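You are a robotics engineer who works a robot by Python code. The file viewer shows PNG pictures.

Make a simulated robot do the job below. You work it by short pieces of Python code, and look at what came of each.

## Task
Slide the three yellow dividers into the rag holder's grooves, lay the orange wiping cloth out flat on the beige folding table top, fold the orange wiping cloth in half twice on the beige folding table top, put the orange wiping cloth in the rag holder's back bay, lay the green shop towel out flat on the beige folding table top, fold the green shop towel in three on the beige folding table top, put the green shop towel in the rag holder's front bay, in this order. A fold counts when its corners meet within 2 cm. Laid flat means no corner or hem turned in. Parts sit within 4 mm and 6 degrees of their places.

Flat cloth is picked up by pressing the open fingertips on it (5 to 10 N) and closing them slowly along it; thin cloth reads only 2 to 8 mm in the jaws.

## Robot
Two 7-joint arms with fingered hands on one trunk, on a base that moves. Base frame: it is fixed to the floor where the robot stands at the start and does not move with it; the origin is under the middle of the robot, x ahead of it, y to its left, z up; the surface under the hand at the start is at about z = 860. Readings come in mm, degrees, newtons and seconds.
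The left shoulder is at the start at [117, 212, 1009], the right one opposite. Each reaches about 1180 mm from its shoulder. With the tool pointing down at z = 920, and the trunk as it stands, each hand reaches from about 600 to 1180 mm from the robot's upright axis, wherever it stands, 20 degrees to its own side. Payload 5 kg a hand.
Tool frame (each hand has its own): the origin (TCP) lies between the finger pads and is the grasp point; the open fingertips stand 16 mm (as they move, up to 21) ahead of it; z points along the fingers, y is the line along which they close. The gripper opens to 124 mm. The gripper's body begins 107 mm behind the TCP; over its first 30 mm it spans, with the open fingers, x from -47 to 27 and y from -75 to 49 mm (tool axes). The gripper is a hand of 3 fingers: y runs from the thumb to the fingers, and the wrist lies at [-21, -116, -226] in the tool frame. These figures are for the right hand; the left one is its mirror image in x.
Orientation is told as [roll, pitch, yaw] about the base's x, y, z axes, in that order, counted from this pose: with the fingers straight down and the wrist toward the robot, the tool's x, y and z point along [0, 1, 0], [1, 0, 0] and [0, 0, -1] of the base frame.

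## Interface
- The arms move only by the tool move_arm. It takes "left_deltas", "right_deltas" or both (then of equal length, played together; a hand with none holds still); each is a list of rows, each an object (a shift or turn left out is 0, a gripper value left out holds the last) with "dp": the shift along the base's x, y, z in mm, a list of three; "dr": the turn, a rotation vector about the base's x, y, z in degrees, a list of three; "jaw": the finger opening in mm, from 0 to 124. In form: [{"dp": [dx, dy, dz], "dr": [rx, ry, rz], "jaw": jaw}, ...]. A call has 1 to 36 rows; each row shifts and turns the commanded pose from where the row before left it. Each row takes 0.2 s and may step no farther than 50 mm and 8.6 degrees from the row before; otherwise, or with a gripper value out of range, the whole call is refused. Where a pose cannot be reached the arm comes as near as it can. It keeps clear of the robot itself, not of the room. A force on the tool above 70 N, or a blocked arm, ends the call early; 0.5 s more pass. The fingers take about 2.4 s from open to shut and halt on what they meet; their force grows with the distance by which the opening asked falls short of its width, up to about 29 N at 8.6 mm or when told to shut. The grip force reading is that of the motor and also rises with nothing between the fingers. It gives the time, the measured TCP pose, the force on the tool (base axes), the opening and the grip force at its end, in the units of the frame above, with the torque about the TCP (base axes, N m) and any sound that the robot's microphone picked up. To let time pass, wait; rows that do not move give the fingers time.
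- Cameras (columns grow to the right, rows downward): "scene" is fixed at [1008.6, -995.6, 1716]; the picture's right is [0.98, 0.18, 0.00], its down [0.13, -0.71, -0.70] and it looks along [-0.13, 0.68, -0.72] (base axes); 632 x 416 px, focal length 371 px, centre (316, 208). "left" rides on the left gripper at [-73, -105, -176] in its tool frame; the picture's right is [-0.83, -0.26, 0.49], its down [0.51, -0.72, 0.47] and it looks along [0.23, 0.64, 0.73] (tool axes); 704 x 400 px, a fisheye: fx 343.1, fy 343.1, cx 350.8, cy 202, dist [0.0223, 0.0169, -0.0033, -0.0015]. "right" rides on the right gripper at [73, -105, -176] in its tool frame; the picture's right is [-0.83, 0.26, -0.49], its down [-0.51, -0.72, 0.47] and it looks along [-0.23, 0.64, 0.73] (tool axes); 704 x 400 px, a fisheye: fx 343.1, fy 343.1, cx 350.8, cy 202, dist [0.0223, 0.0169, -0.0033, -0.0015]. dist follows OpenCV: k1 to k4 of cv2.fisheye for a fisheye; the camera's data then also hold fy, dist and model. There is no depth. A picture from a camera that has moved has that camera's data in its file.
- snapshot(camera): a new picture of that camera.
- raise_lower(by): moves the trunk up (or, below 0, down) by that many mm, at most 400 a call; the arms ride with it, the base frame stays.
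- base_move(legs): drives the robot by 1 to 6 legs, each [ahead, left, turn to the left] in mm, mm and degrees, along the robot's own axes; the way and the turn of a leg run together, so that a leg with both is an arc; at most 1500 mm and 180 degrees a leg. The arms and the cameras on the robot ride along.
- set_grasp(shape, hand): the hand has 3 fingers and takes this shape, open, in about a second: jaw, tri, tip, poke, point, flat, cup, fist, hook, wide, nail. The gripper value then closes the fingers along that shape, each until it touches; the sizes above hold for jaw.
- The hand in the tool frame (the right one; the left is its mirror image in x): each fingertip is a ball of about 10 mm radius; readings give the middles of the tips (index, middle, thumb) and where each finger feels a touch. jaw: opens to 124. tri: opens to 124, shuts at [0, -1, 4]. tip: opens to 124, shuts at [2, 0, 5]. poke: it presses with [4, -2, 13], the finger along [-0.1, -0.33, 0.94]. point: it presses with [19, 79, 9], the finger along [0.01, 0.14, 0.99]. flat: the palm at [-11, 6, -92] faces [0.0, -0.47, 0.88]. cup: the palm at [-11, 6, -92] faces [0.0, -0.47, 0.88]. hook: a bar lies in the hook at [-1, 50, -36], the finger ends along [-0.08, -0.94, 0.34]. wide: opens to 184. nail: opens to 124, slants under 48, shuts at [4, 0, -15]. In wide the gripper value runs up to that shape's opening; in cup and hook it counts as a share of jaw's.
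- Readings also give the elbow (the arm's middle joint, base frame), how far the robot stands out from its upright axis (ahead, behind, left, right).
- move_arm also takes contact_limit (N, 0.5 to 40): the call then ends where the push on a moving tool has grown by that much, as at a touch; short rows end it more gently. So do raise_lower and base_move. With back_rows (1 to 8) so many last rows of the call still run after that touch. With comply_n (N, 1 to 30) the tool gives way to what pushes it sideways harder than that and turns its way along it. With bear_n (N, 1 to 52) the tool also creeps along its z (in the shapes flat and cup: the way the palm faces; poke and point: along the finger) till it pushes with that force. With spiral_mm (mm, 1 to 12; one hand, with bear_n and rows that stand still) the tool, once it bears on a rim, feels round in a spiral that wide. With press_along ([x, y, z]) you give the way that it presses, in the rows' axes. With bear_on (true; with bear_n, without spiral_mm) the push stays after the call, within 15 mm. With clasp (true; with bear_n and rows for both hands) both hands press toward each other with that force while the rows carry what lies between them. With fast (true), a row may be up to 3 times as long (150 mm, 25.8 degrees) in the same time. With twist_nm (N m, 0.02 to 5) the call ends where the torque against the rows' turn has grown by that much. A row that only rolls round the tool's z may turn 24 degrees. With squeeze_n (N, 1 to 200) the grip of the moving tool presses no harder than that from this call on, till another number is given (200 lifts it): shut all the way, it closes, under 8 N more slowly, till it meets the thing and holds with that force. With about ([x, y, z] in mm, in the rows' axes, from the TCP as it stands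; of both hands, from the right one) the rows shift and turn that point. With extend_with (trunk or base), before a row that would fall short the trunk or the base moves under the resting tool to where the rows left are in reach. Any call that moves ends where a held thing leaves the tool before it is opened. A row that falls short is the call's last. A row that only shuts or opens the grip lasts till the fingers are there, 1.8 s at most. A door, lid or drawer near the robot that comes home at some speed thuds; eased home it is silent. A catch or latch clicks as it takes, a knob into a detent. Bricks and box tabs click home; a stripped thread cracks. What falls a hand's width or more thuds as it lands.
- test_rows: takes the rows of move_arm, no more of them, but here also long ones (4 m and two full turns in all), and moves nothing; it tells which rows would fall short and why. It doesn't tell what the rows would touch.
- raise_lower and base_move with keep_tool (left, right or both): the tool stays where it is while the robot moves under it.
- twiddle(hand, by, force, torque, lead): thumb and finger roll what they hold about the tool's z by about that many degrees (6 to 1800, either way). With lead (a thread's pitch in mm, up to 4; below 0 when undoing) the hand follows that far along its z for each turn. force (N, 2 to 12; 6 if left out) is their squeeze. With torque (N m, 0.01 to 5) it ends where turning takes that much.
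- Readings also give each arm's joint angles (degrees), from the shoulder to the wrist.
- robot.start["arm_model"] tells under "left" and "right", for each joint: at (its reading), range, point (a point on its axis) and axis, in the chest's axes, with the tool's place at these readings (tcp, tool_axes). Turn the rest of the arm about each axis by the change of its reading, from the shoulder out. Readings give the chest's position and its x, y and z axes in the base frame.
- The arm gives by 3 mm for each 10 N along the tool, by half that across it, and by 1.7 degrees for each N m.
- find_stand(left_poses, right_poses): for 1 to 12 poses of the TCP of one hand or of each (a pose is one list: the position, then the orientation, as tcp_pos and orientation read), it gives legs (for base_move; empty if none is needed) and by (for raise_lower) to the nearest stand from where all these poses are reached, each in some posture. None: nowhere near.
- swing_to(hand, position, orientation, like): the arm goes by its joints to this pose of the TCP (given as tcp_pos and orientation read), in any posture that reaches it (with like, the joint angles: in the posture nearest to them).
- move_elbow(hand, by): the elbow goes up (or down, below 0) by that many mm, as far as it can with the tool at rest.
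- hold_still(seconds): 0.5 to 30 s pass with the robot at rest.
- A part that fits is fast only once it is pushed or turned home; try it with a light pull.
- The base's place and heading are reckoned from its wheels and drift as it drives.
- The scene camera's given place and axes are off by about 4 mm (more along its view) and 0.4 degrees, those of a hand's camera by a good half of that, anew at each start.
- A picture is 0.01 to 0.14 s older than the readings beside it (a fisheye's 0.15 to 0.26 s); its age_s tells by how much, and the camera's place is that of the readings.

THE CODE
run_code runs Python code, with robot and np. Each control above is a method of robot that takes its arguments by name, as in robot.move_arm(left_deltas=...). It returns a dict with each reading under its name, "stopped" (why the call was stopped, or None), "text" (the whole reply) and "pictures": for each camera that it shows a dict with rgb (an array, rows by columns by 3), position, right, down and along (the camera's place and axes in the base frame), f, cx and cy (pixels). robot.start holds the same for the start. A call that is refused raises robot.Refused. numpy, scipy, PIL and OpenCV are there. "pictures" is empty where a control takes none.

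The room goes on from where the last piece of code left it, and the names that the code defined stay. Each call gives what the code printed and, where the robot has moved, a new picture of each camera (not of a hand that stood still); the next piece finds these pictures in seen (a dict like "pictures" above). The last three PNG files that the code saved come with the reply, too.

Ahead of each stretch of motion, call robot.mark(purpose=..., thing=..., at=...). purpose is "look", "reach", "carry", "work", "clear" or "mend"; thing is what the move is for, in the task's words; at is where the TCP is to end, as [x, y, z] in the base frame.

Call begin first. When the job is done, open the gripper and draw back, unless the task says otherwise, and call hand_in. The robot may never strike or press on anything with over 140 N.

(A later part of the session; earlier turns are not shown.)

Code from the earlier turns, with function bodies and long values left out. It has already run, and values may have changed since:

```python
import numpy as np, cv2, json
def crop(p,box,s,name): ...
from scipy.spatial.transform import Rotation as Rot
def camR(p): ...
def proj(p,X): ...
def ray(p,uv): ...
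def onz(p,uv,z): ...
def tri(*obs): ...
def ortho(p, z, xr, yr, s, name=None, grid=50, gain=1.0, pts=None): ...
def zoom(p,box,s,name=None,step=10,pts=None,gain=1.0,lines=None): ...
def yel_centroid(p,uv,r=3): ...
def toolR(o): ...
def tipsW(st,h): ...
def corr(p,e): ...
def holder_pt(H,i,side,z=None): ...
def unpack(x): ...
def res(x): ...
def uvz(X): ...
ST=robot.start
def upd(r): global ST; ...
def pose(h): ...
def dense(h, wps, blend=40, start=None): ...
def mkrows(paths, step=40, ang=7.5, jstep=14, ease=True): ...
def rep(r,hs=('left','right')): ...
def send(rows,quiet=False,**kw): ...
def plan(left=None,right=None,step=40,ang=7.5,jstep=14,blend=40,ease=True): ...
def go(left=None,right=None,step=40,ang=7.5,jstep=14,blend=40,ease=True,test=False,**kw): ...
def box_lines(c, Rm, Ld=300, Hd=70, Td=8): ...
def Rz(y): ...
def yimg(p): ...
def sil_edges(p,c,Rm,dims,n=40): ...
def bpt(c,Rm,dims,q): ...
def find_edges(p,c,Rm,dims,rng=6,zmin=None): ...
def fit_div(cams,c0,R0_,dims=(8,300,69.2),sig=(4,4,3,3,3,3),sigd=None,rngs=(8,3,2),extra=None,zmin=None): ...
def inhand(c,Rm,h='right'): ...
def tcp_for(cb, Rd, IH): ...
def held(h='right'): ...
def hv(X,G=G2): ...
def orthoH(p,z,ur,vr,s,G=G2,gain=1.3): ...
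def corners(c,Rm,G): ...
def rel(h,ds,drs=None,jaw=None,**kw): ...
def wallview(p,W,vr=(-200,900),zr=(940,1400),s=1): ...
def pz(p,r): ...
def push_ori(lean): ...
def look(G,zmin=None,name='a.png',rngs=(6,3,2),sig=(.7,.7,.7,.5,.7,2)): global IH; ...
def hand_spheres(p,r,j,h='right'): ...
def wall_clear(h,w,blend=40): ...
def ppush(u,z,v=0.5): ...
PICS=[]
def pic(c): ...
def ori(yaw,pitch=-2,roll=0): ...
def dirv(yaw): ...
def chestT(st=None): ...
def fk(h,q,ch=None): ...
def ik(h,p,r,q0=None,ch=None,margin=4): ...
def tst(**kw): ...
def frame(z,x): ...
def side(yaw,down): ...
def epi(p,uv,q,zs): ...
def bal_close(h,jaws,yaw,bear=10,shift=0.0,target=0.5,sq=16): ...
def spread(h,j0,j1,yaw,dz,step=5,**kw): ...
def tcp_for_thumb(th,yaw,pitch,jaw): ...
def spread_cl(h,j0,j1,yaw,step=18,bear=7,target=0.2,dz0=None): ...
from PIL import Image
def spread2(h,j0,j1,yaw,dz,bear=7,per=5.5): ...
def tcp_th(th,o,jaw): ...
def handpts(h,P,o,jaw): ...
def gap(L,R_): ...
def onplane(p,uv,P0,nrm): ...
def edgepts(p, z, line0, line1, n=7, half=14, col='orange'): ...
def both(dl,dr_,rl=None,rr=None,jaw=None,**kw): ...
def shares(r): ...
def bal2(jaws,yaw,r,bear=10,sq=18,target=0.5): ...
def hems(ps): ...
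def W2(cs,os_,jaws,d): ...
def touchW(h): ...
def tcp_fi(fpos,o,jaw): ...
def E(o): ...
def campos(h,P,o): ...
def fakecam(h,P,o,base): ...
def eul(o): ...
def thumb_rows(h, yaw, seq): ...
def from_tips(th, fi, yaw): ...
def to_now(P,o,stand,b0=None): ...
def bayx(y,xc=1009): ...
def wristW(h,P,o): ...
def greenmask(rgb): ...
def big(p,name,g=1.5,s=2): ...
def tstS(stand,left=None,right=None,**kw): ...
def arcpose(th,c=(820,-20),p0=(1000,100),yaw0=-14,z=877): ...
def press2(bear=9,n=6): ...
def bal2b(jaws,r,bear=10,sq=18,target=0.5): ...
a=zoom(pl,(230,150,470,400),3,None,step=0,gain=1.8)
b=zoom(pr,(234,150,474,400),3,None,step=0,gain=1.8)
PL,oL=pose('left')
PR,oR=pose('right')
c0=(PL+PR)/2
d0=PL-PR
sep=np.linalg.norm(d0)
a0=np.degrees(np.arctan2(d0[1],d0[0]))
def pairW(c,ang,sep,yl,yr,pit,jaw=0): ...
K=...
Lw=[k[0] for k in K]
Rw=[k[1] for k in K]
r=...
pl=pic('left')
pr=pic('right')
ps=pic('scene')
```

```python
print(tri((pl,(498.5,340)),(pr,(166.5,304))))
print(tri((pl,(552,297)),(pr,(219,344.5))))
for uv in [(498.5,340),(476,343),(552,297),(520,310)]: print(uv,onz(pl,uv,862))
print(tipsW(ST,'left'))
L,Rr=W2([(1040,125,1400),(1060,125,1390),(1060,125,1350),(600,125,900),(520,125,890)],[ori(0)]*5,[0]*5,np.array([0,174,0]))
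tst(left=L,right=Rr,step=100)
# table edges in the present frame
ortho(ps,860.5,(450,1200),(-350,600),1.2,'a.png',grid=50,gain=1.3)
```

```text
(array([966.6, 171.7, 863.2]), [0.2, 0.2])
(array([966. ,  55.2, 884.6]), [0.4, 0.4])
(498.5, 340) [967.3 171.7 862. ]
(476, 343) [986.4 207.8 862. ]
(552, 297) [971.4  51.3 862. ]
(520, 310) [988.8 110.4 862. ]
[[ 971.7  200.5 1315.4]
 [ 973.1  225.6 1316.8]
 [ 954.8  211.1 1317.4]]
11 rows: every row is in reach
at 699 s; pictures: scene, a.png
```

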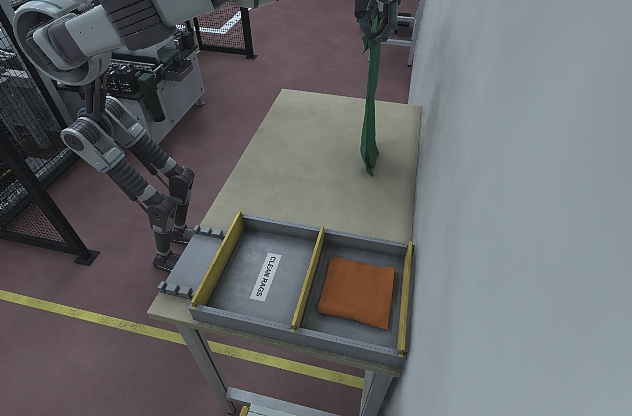

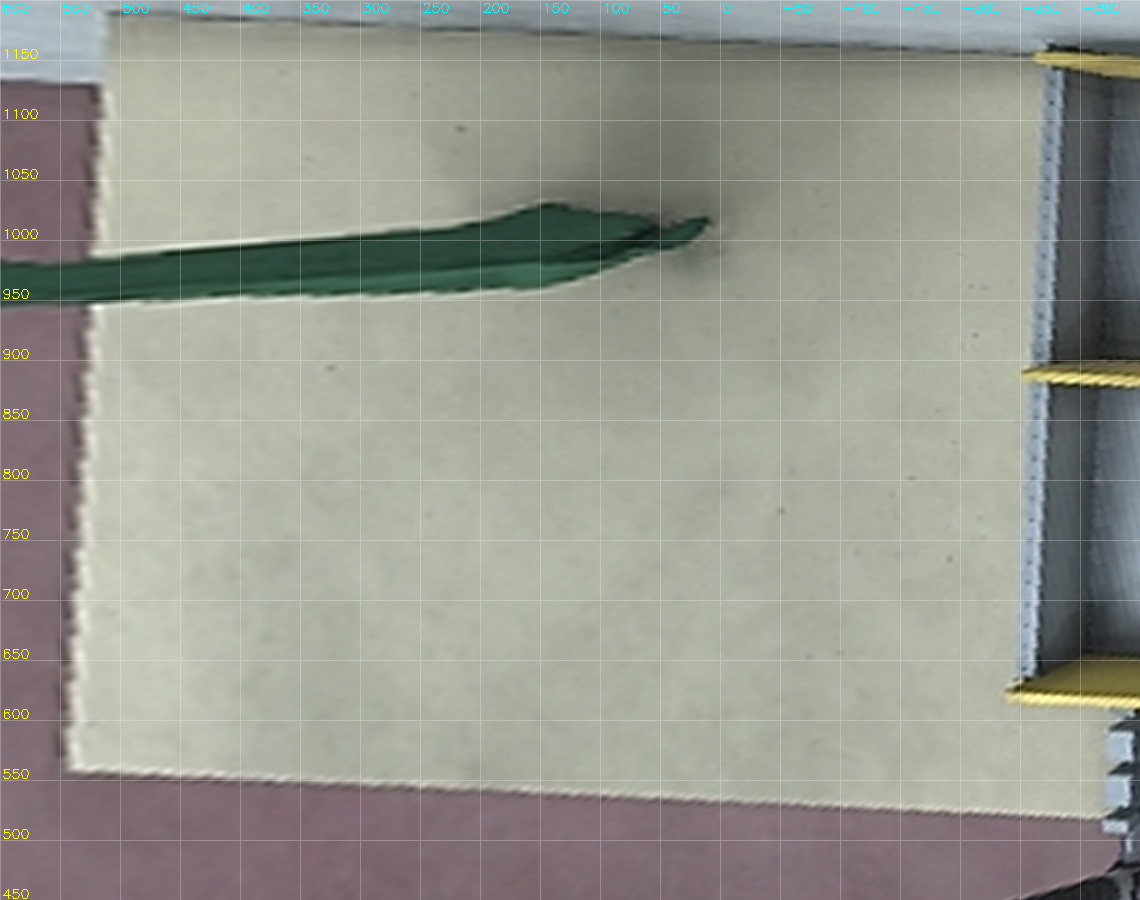

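```python
K=[pairW((990,122,1375),87.6,174,-10,9,-2),pairW((1050,120,1385),87.6,175,-10,7,-2)]
Lw=[k[0] for k in K]; Rw=[k[1] for k in K]
r=tst(left=Lw,right=Rw); assert 'every row' in r['text']
robot.mark(purpose='work',thing='green shop towel',at=[1054,207,1385])
r=go(left=Lw,right=Rw,step=22,squeeze_n=18)
upd(robot.hold_still(seconds=1.5))
pl=pic('left'); pr=pic('right'); ps=pic('scene')
zoom(pl,(380,200,620,370),5,'a.png',gain=2.0,step=20); zoom(pr,(120,200,360,370),5,'b.png',gain=2.0,step=20)
zoom(ps,(320,0,440,220),4.5,'c.png',gain=1.6,step=20)
```

```text
5 rows: left hand would fall short: row 5 (row 5: joint 4 at its end (1 is at the shoulder); short by 14.0 mm and 0.0 degrees; no clear posture reaches the last pose from here; it does with the base 100.0 mm ahead and 0.0 to the left; it does with the tool turned by [
Traceback (most recent call last):
  File "code322", line 3, in <module>
    r=tst(left=Lw,right=Rw); assert 'every row' in r['text']
                                    ^^^^^^^^^^^^^^^^^^^^^^^^
AssertionError
at 699 s; pictures: scene
```

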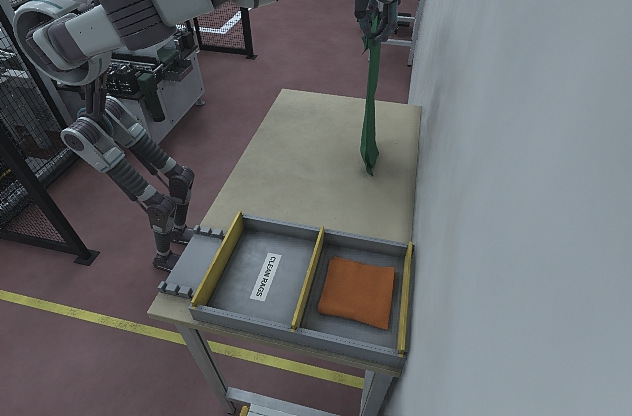

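```python
K=[pairW((990,122,1372),87.6,174,-10,9,-6),pairW((1050,120,1380),87.6,175,-10,7,-11)]
Lw=[k[0] for k in K]; Rw=[k[1] for k in K]
r=tst(left=Lw,right=Rw,step=22); assert 'every row' in r['text']
robot.mark(purpose='work',thing='green shop towel',at=[1054,207,1380])
r=go(left=Lw,right=Rw,step=22,squeeze_n=18)
upd(robot.hold_still(seconds=1.5))
pl=pic('left'); pr=pic('right'); ps=pic('scene')
zoom(pl,(380,230,620,400),5,'a.png',gain=2.0,step=20); zoom(pr,(120,230,360,400),5,'b.png',gain=2.0,step=20)
zoom(ps,(320,0,440,220),4.5,'c.png',gain=1.6,step=20)
```

```text
7 rows: every row is in reach
left [1048.3, 206.9, 1379.5] [0.1, -11.0, -9.7] F [0.4, -0.9, -0.7] T [0.04, 0.0, 0.0] w 6.0 g 18.3
right [1049.5, 32.3, 1378.8] [0.0, -11.0, 7.4] F [0.0, 1.3, -0.8] T [0.0, 0.0, 0.01] w 3.3 g 18.0
  | left joints allow a turn about the tool's z of: [30.0, -50.0] / right joints allow a turn about the tool's z of: [50.0, 0.0] / stops so far: 1
at 703 s; pictures: scene, right, left, a.png, b.png, c.png
```

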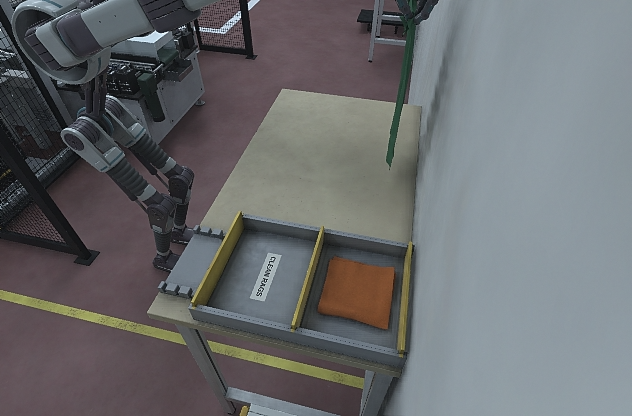

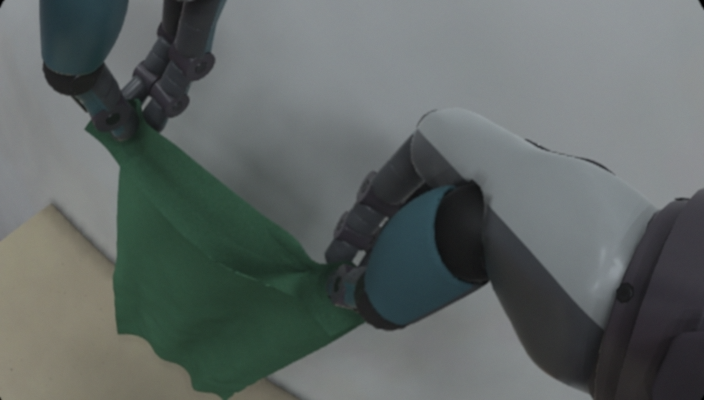

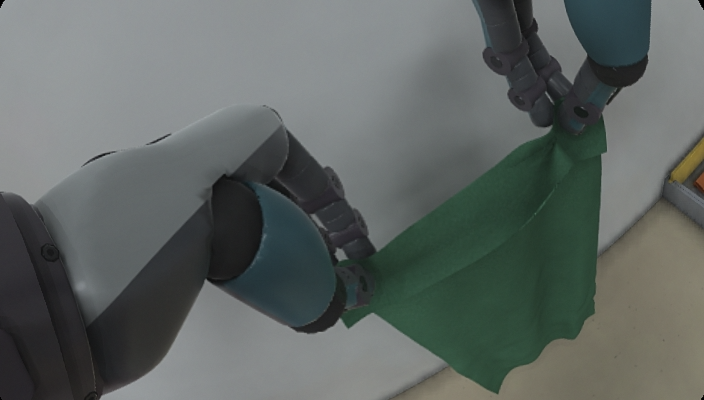

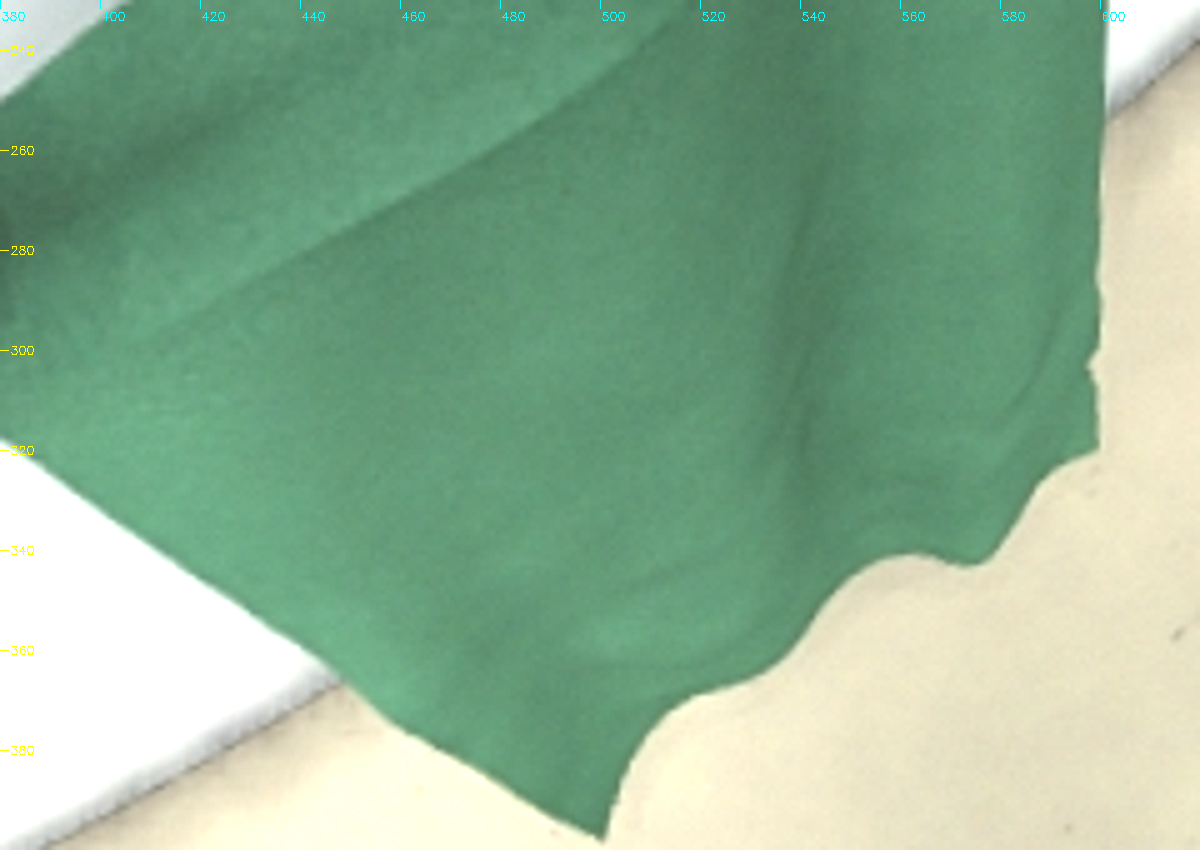

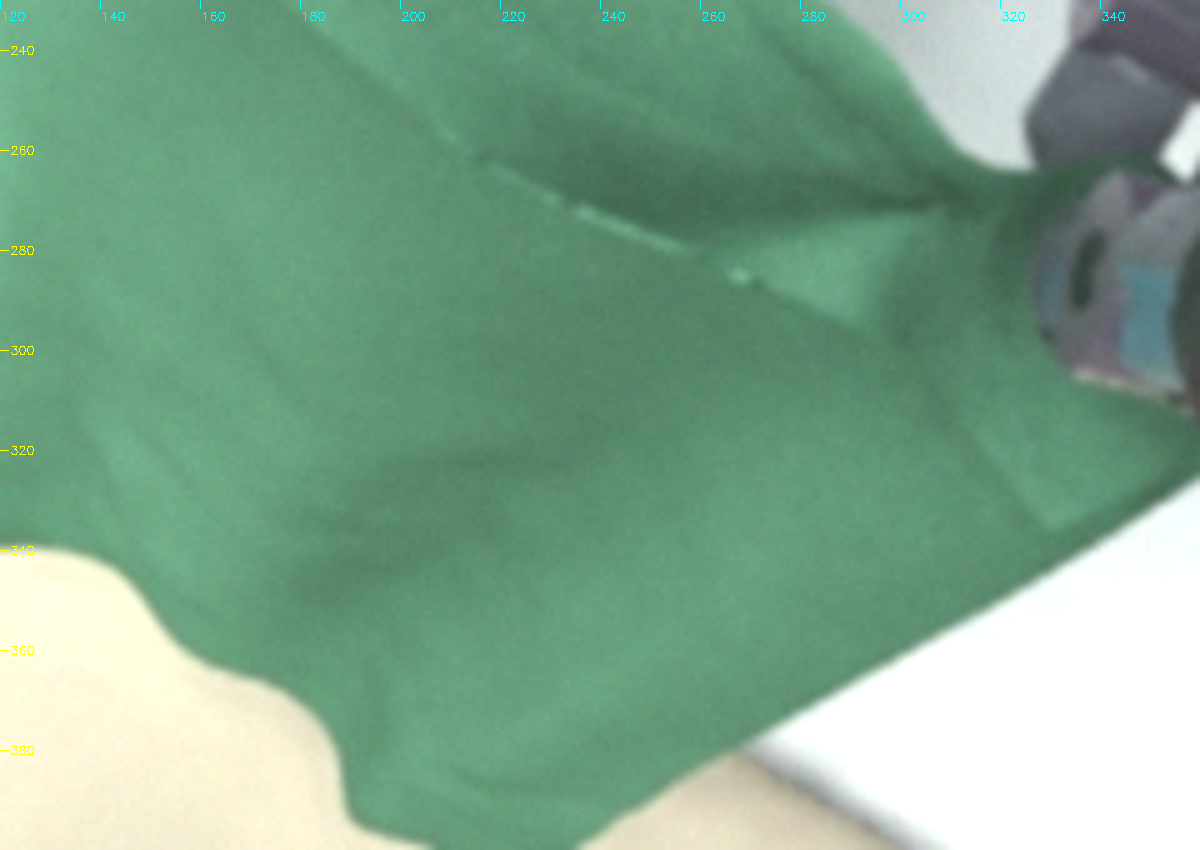

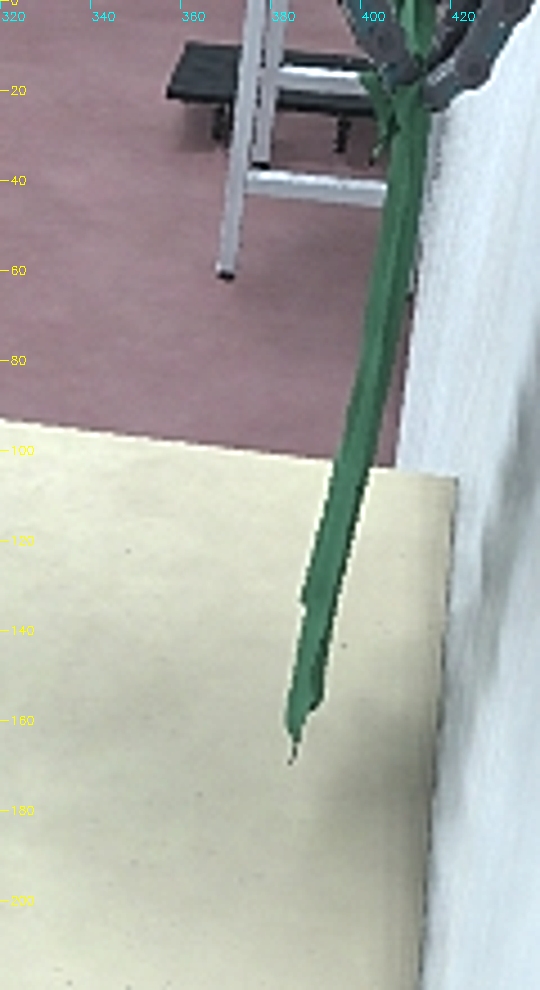

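```python
print(tri((pl,(500.5,398)),(pr,(117,333))))
K=[pairW((1015,121,1345),87.6,172,-10,7,-9),pairW((800,130,1128),87.6,171,-9,5,-5),pairW((585,139,922),87.6,171,-8,4,-2),pairW((545,140,900),87.6,171,-8,4,-2),pairW((510,142,896),87.6,171,-8,4,-2)]
Lw=[k[0] for k in K]; Rw=[k[1] for k in K]
r=tst(left=Lw,right=Rw,step=30); assert 'every row' in r['text']
robot.mark(purpose='work',thing='green shop towel',at=[514,227,896])
r=go(left=Lw,right=Rw,step=30,squeeze_n=18)
upd(robot.hold_still(seconds=0.5))
pl=pic('left'); pr=pic('right'); ps=pic('scene')
ims=[ortho(p,862,(450,1100),(-60,330),1.3,None,grid=50,gain=1.5) for p in (pl,pr,ps)]
Image.fromarray(np.hstack(ims)).save('a.png')
```

```text
(array([1041.4,  207.1,  939.1]), [1.6, 1.6])
26 rows: every row is in reach
left [514.4, 225.0, 897.1] [0.2, -1.8, -8.2] F [-0.6, 0.6, 0.4] T [0.01, 0.01, 0.01] w 5.9 g 18.4
right [507.6, 57.0, 897.9] [-0.4, -1.6, 3.9] F [-0.8, 0.2, -0.7] T [-0.01, 0.0, -0.04] w 3.3 g 17.9
  | left joints allow a turn about the tool's z of: [60.0, -70.0] / right joints allow a turn about the tool's z of: [280.0, -70.0] / stops so far: 1
at 711 s; pictures: scene, right, left, a.png
```

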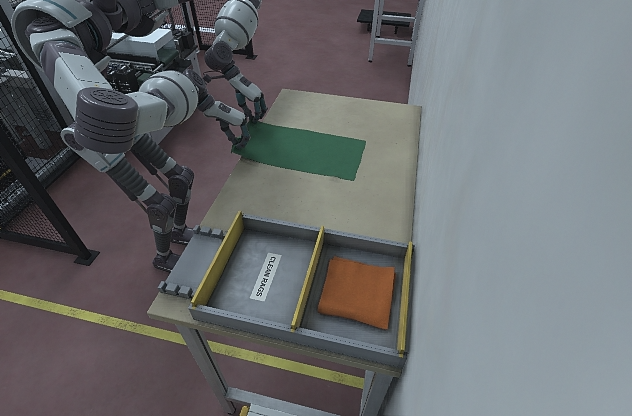

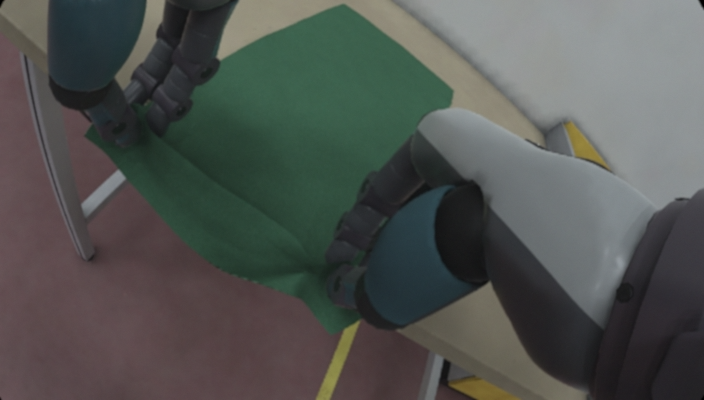

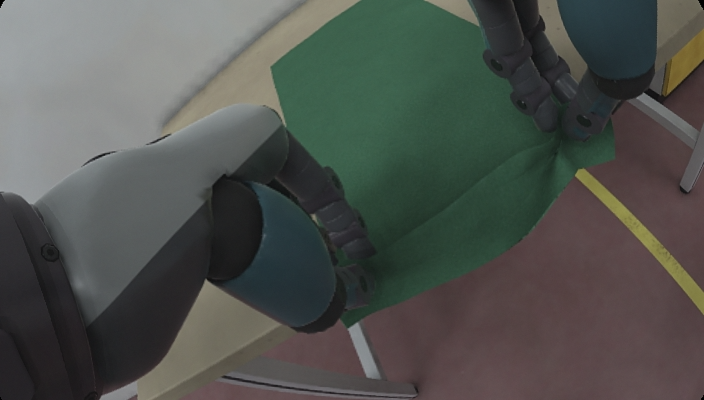

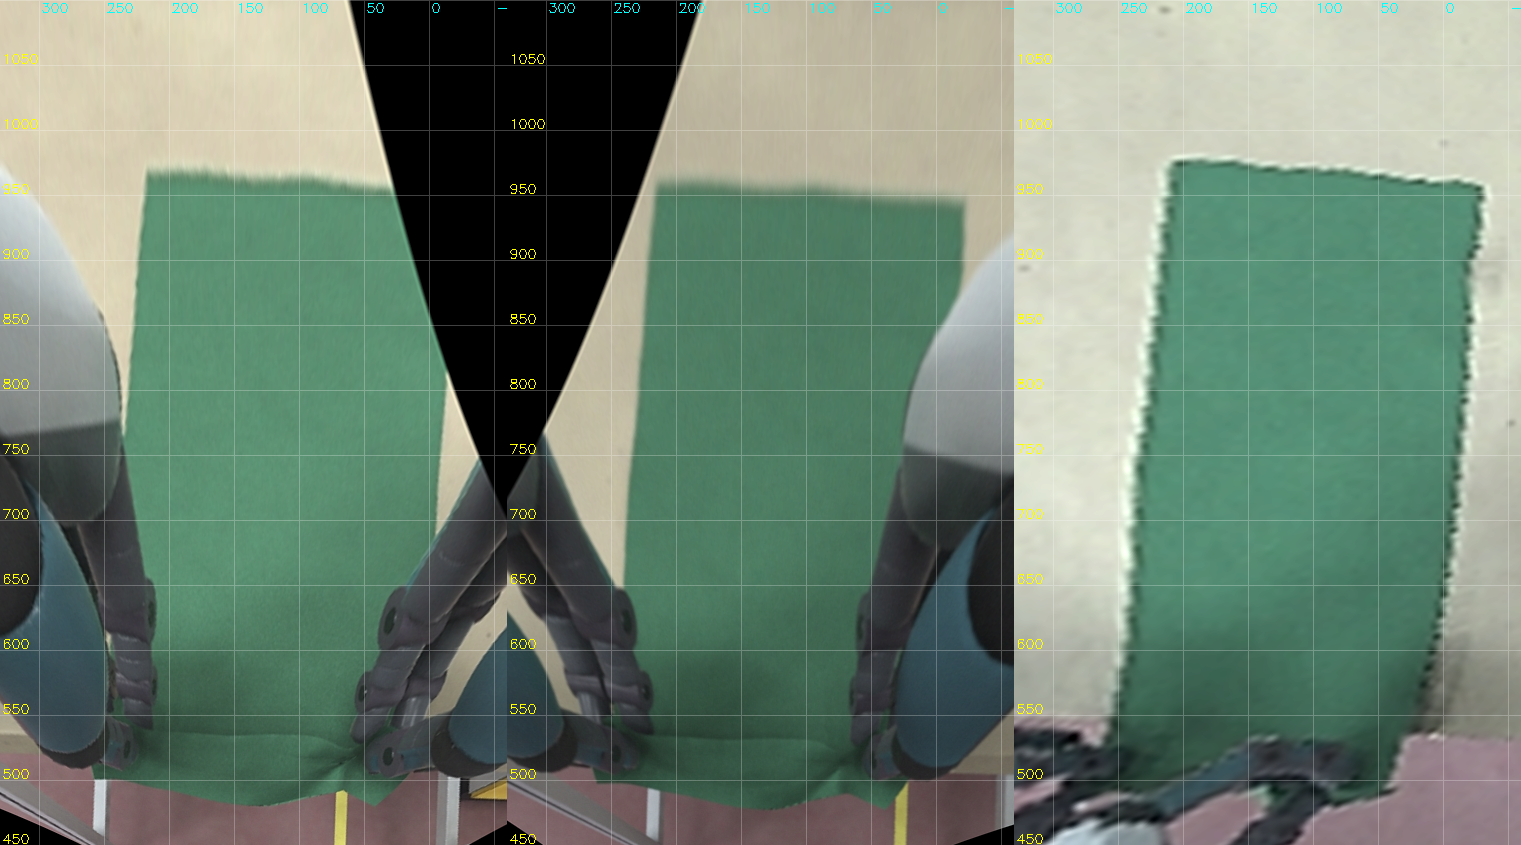

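```python
robot.mark(purpose='clear',thing='green shop towel',at=[540,225,950])
ds=[[0,0,0],[0,0,0],[0,0,2],[2,0,10],[8,0,20],[12,0,20]]
r=both(ds,ds,jaw=[12,22,32,40,46,46])
upd(robot.hold_still(seconds=0.5))
pl=pic('left'); pr=pic('right'); ps=pic('scene')
big(pl,'a.png',1.6); zoom(ps,(215,100,385,200),7,'b.png',gain=1.6,step=20)
```

```text
left [535.8, 224.1, 947.1] [0.2, -1.8, -8.2] F [0.2, -0.1, -0.2] T [0.03, -0.04, -0.02] w 44.8 g 0.0
right [528.9, 55.6, 950.0] [-0.4, -1.6, 3.9] F [0.5, 0.0, 0.4] T [-0.03, 0.03, 0.02] w 45.0 g 0.0
  | left joints allow a turn about the tool's z of: [60.0, -80.0] / right joints allow a turn about the tool's z of: [280.0, -70.0] / stops so far: 1
at 714 s; pictures: scene, right, left, a.png, b.png
```

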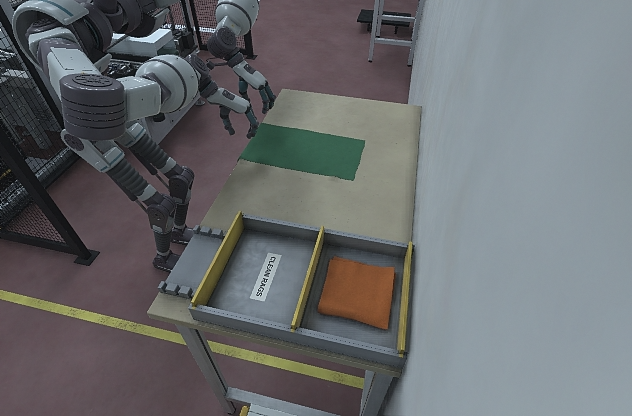

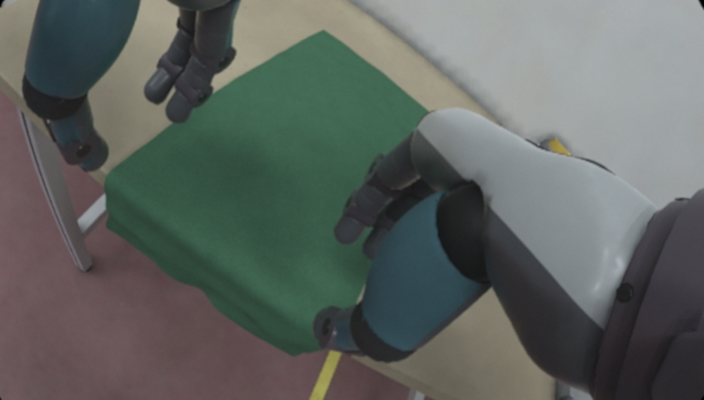

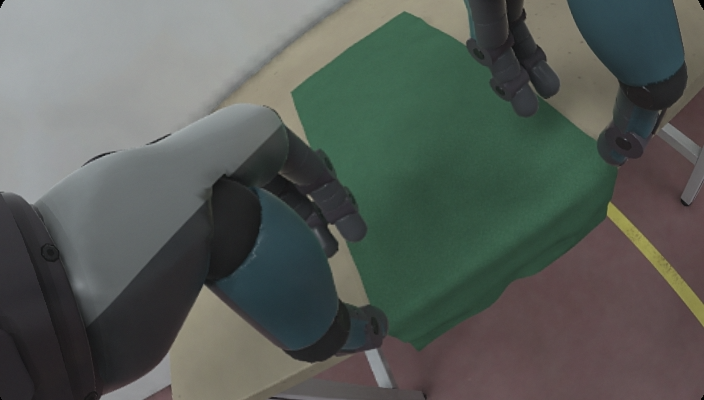

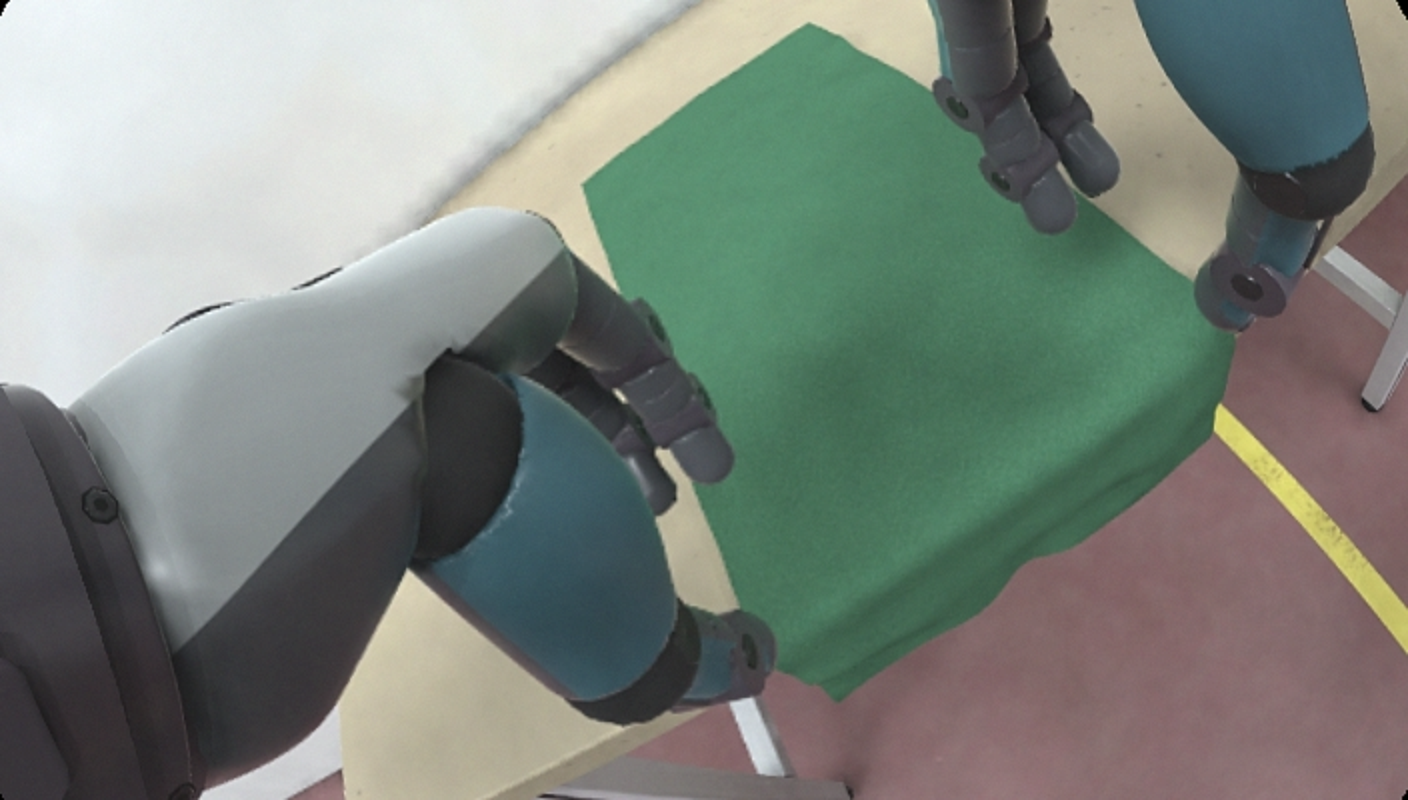

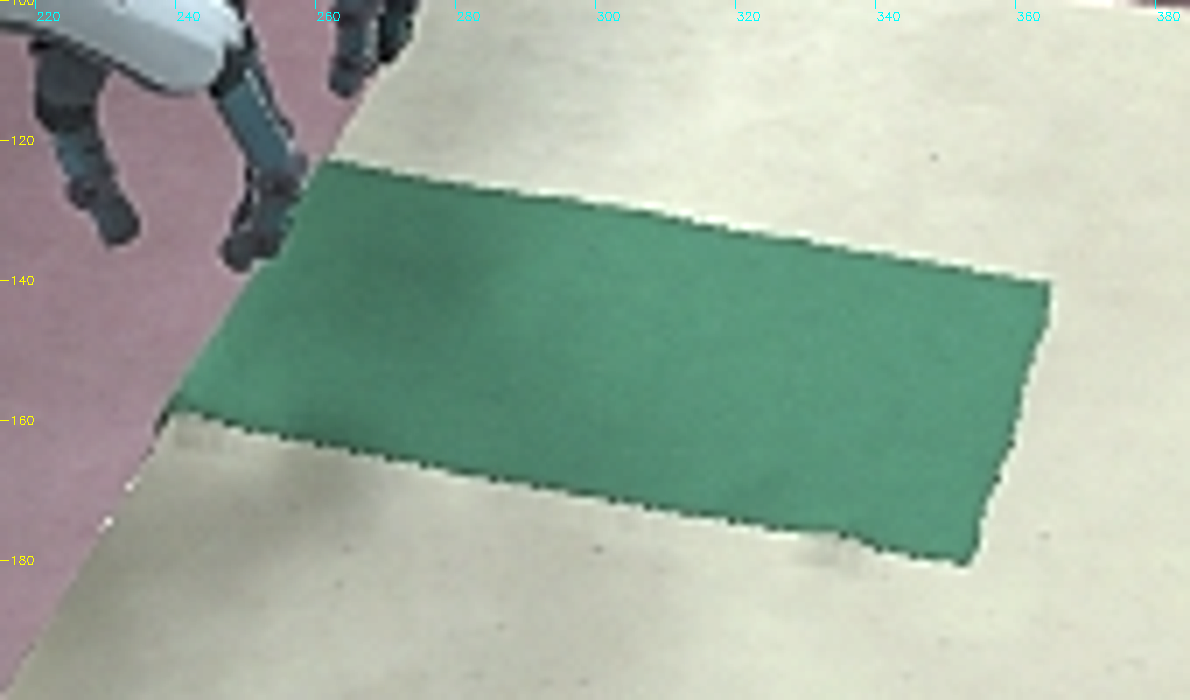

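```python
PL,oL=pose('left'); PR,oR=pose('right')
Lw=[((860,192,935),ori(-5,0),46),((907,187,882),ori(-5,0),46)]
Rw=[((845,18,935),ori(-2,0),46),((892,13,882),ori(-2,0),46)]
r=tst(left=Lw,right=Rw); assert 'every row' in r['text']
robot.mark(purpose='reach',thing='green shop towel',at=[907,187,877])
go(left=Lw,right=Rw,quiet=True)
r=press2(4.5); shares(r)
robot.mark(purpose='work',thing='green shop towel',at=[1012,181,877])
prof=np.diff(0.5-0.5*np.cos(np.linspace(0,np.pi,9)))
dl=[np.array([105,-5,0])*t for t in prof]; dr_=[np.array([106,-7,0])*t for t in prof]
r=both(dl,dr_,bear_n=4.5)
robot.mark(purpose='clear',thing='green shop towel',at=[905,195,990])
PL,oL=pose('left'); PR,oR=pose('right')
Lw=[(PL+[0,0,35],oL,46),((905,195,990),ori(-4,0),46)]
Rw=[(PR+[0,0,35],oR,46),((892,10,990),ori(-4,0),46)]
go(left=Lw,right=Rw)
upd(robot.hold_still(seconds=1.5))
pl=pic('left'); pr=pic('right'); ps=pic('scene')
ims=[ortho(p,862,(500,1130),(-80,310),1.3,None,grid=50,gain=1.5) for p in (pl,pr,ps)]
Image.fromarray(np.hstack(ims)).save('a.png')
```

```text
12 rows: every row is in reach
  left w 45.4 g 0.1 share 0.79 F 3.1 pitch -0.3 mid [906.8 191.1 871.7] z [871.5 871.3 872. ]
  right w 46.6 g 0.0 share 0.82 F 4.3 pitch -0.3 mid [892.6  10.5 873. ] z [871.6 872.2 874. ]
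left [1011.0, 184.2, 877.7] [-0.1, -0.2, -4.6] F [-1.4, 0.0, 4.9] T [0.01, -0.11, 0.02] w 46.2 g 0.1
right [999.4, 5.9, 875.2] [0.2, -0.2, -1.9] F [-1.2, -0.1, 4.3] T [-0.09, -0.14, -0.01] w 45.9 g 0.1
  | left joints allow a turn about the tool's z of: [50.0, -50.0] / right joints allow a turn about the tool's z of: [40.0, -20.0] / stops so far: 1
left [907.8, 194.6, 986.8] [-0.2, 0.1, -4.0] F [1.1, -0.6, 0.5] T [0.0, 0.01, -0.01] w 46.2 g 0.1
right [893.0, 9.1, 986.1] [-0.4, -0.2, -4.2] F [0.0, 0.3, -0.2] T [-0.02, -0.01, 0.0] w 46.6 g 0.0
  | left joints allow a turn about the tool's z of: [110.0, -110.0] / right joints allow a turn about the tool's z of: [40.0, -40.0] / stops so far: 1
at 724 s; pictures: scene, right, left, a.png
```

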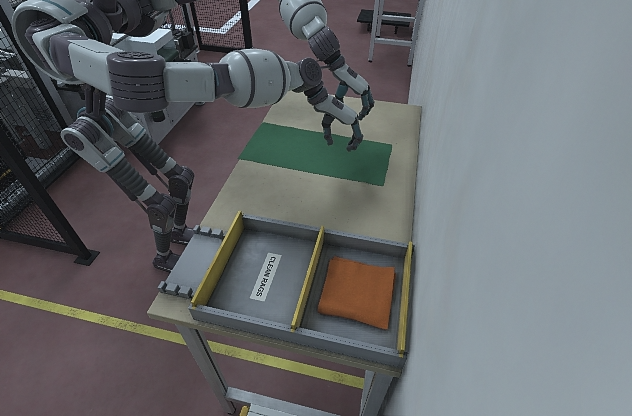

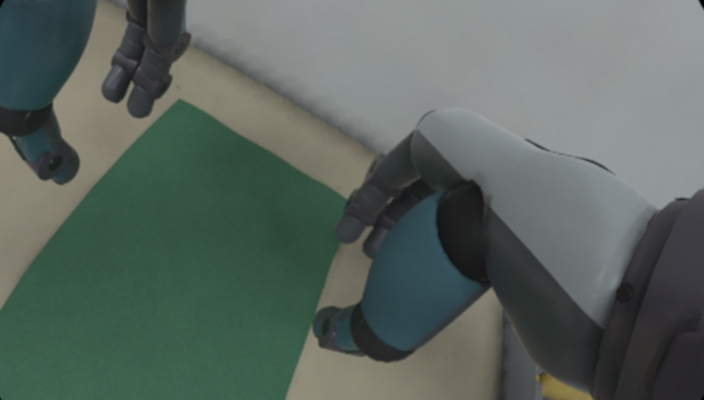

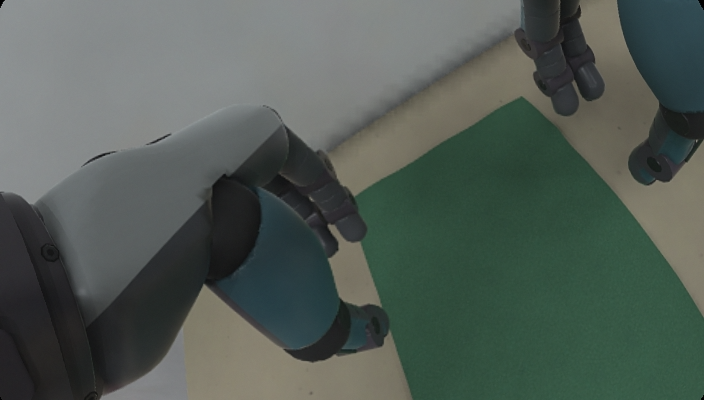

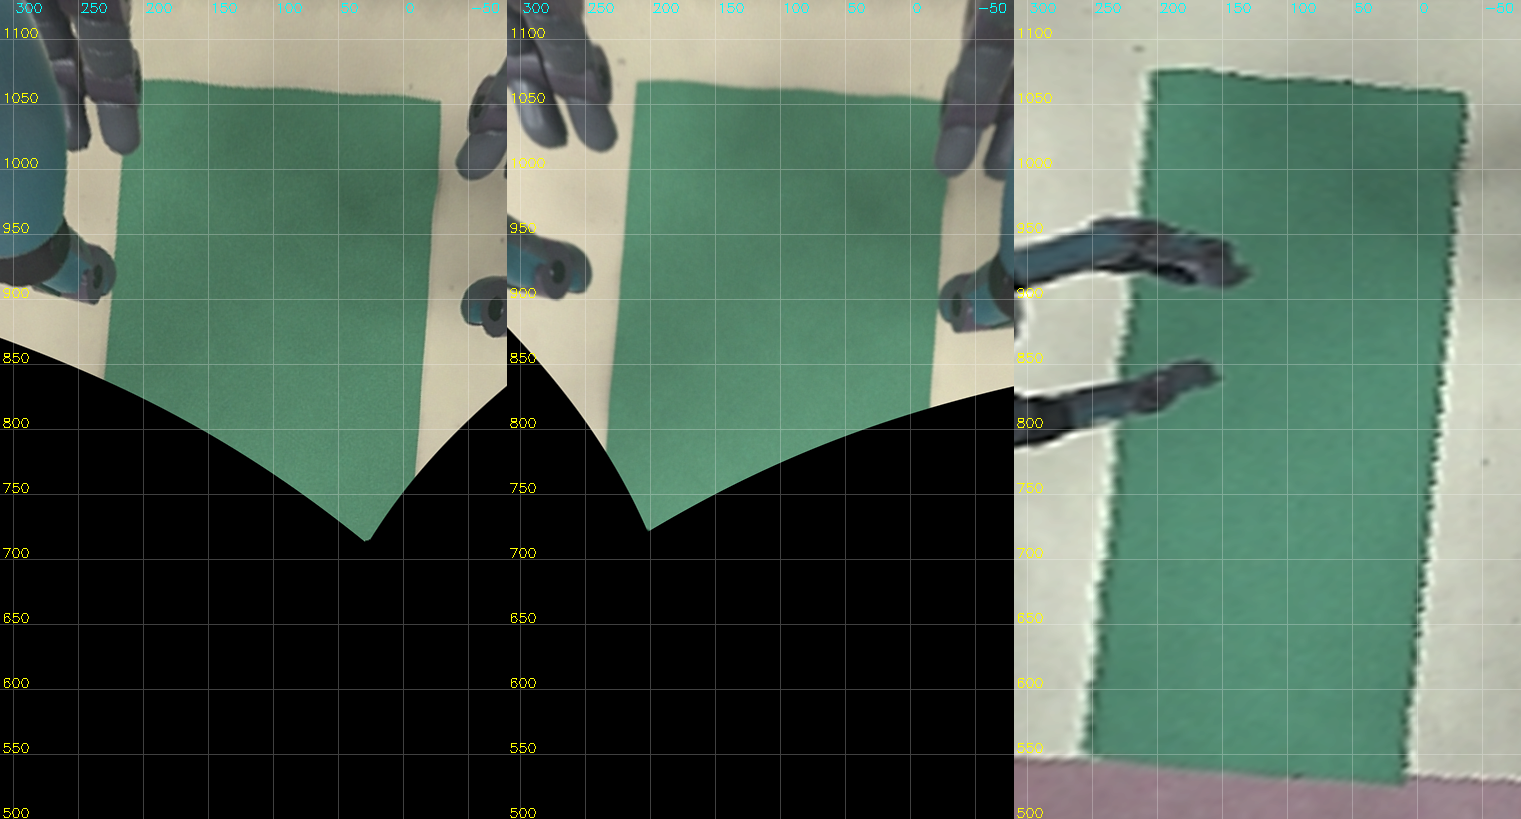

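```python
def avgpic(c,n=6):
    P=[pic(c) for _ in range(n)]; q=dict(P[-1]); q['rgb']=np.mean([p['rgb'].astype(float) for p in P],0).round().astype(np.uint8); return q
psa=avgpic('scene'); zoom(psa,(225,110,295,175),14,'a.png',gain=1.6,step=10)
a=ortho(PICS[-9] if False else pl,862,(900,1100),(-60,240),3,None,grid=20,gain=1.5); b=ortho(pr,862,(900,1100),(-60,240),3,None,grid=20,gain=1.5)
Image.fromarray(np.vstack([a,b])).save('b.png')
```

```text
at 724 s; pictures: a.png, b.png
```

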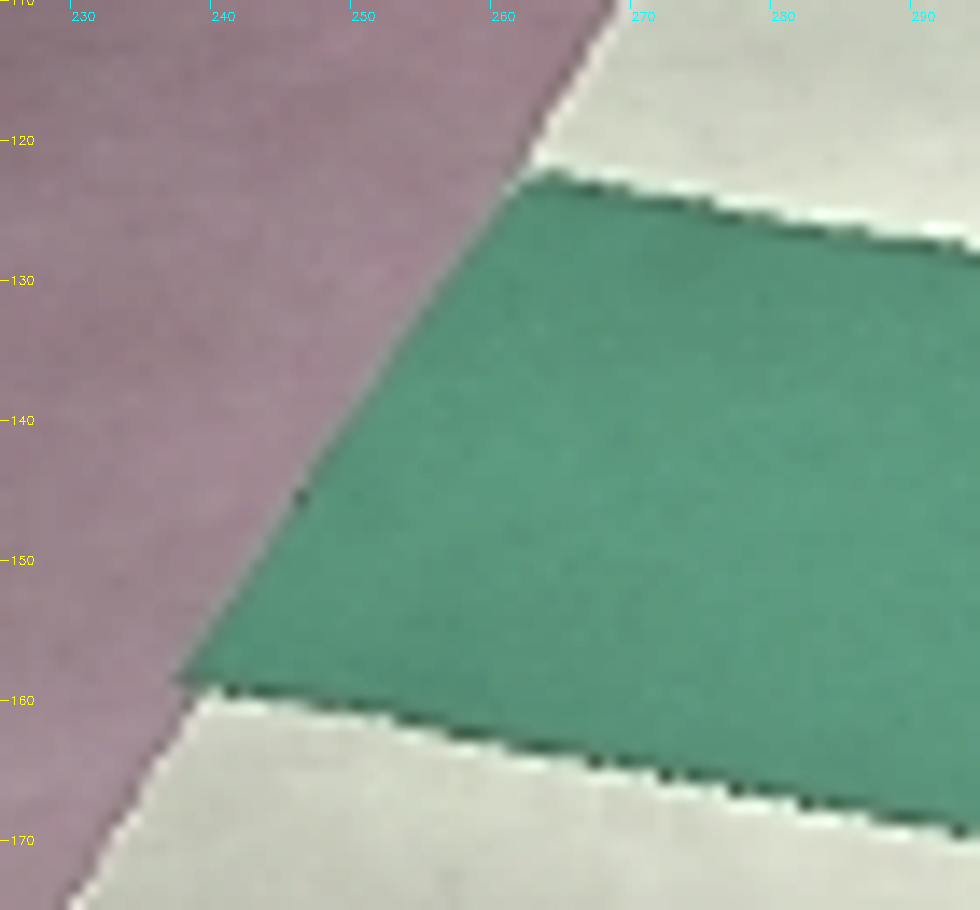

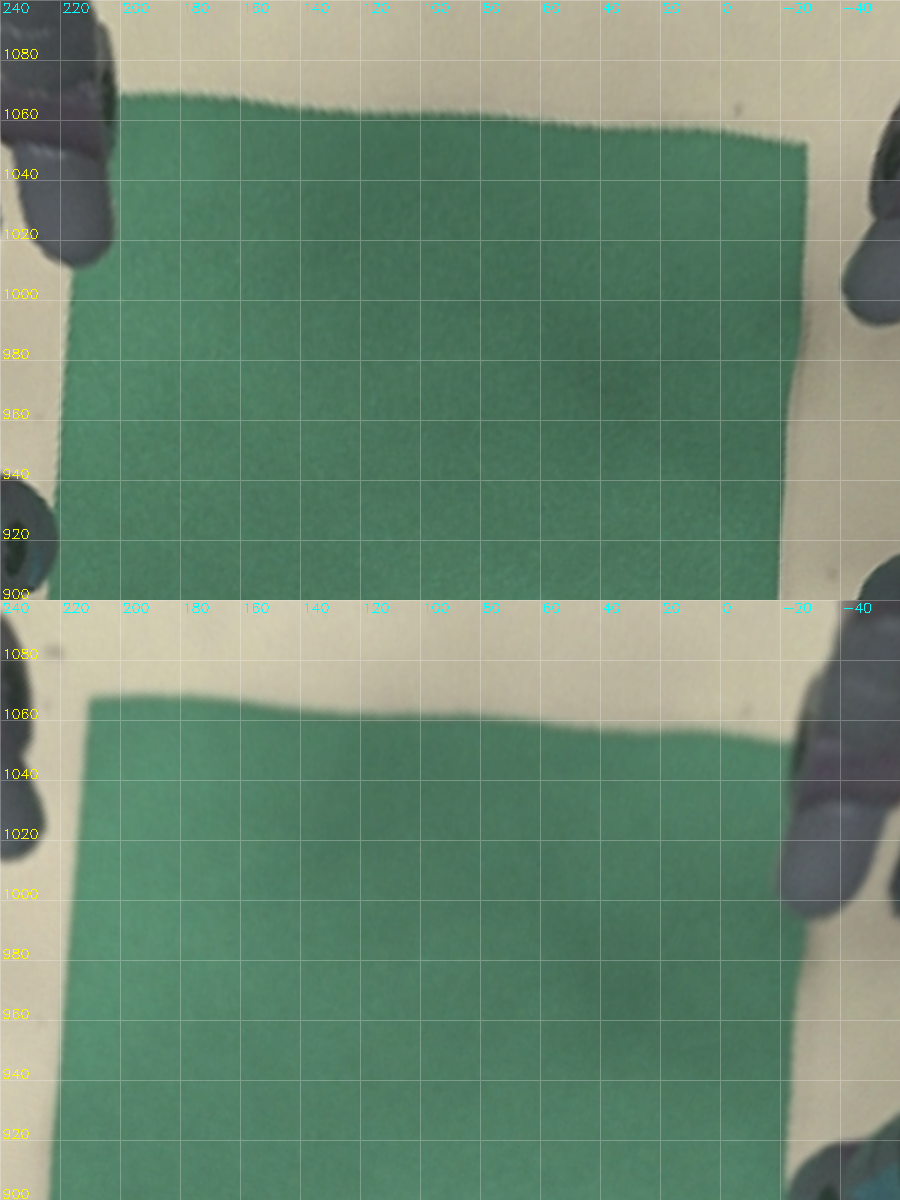

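```python
Lw=[((1000,184,905),ori(-4,-0.5),46),((1009,182,882),ori(-4,-0.5),46)]
Rw=[((988,7,905),ori(-4,-0.5),46),((997,6,882),ori(-4,-0.5),46)]
r=tst(left=Lw+[((1056,180,877),ori(-4,-0.5),46)],right=Rw+[((1044,4,877),ori(-4,-0.5),46)]); assert 'every row' in r['text']
robot.mark(purpose='reach',thing='green shop towel',at=[1009,182,877])
go(left=Lw,right=Rw,quiet=True)
r=press2(4.5); shares(r)
robot.mark(purpose='work',thing='green shop towel',at=[1054,180,877])
prof=np.diff(0.5-0.5*np.cos(np.linspace(0,np.pi,6)))
dl=[np.array([45,-2,0])*t for t in prof]; dr_=[np.array([46,-4,0])*t for t in prof]
r=both(dl,dr_,bear_n=4.5)
robot.mark(purpose='clear',thing='green shop towel',at=[915,195,990])
PL,oL=pose('left'); PR,oR=pose('right')
Lw=[(PL+[0,0,35],oL,46),((915,195,990),ori(-4,0),46)]
Rw=[(PR+[0,0,35],oR,46),((902,10,990),ori(-4,0),46)]
go(left=Lw,right=Rw)
upd(robot.hold_still(seconds=2.0))
pl=pic('left'); pr=pic('right'); ps=avgpic('scene')
ims=[ortho(p,862,(500,1150),(-80,310),1.3,None,grid=50,gain=1.5) for p in (pl,pr,ps)]
Image.fromarray(np.hstack(ims)).save('a.png')
```

```text
7 rows: every row is in reach
  left w 46.1 g 0.1 share 0.05 F 5.1 pitch -0.6 mid [1009.3  184.2  873. ] z [872.7 872.7 873.3]
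  right w 46.6 g 0.0 share 0.84 F 4.7 pitch -0.6 mid [996.4   3.4 872.5] z [871.4 871.2 873.7]
left [1054.4, 180.6, 876.0] [-0.1, -0.5, -4.1] F [-1.5, 0.2, 4.9] T [0.03, 0.04, 0.0] w 46.1 g 0.0
right [1042.4, 2.7, 875.8] [0.3, -0.4, -3.7] F [0.1, 0.2, 2.8] T [-0.01, -0.03, 0.02] w 46.6 g 0.0
  | left joints allow a turn about the tool's z of: [20.0, -40.0] / right joints allow a turn about the tool's z of: [40.0, -20.0] / stops so far: 1
left [916.2, 195.8, 987.6] [0.2, -0.3, -4.0] F [-0.2, 0.3, -0.4] T [0.02, -0.02, -0.03] w 45.7 g 0.1
right [903.8, 6.7, 987.2] [-0.1, -0.1, -4.3] F [-0.1, -0.4, 0.4] T [0.0, 0.01, 0.02] w 46.6 g 0.0
  | left joints allow a turn about the tool's z of: [110.0, -50.0] / right joints allow a turn about the tool's z of: [130.0, -30.0] / stops so far: 1
at 735 s; pictures: scene, right, left, a.png
```

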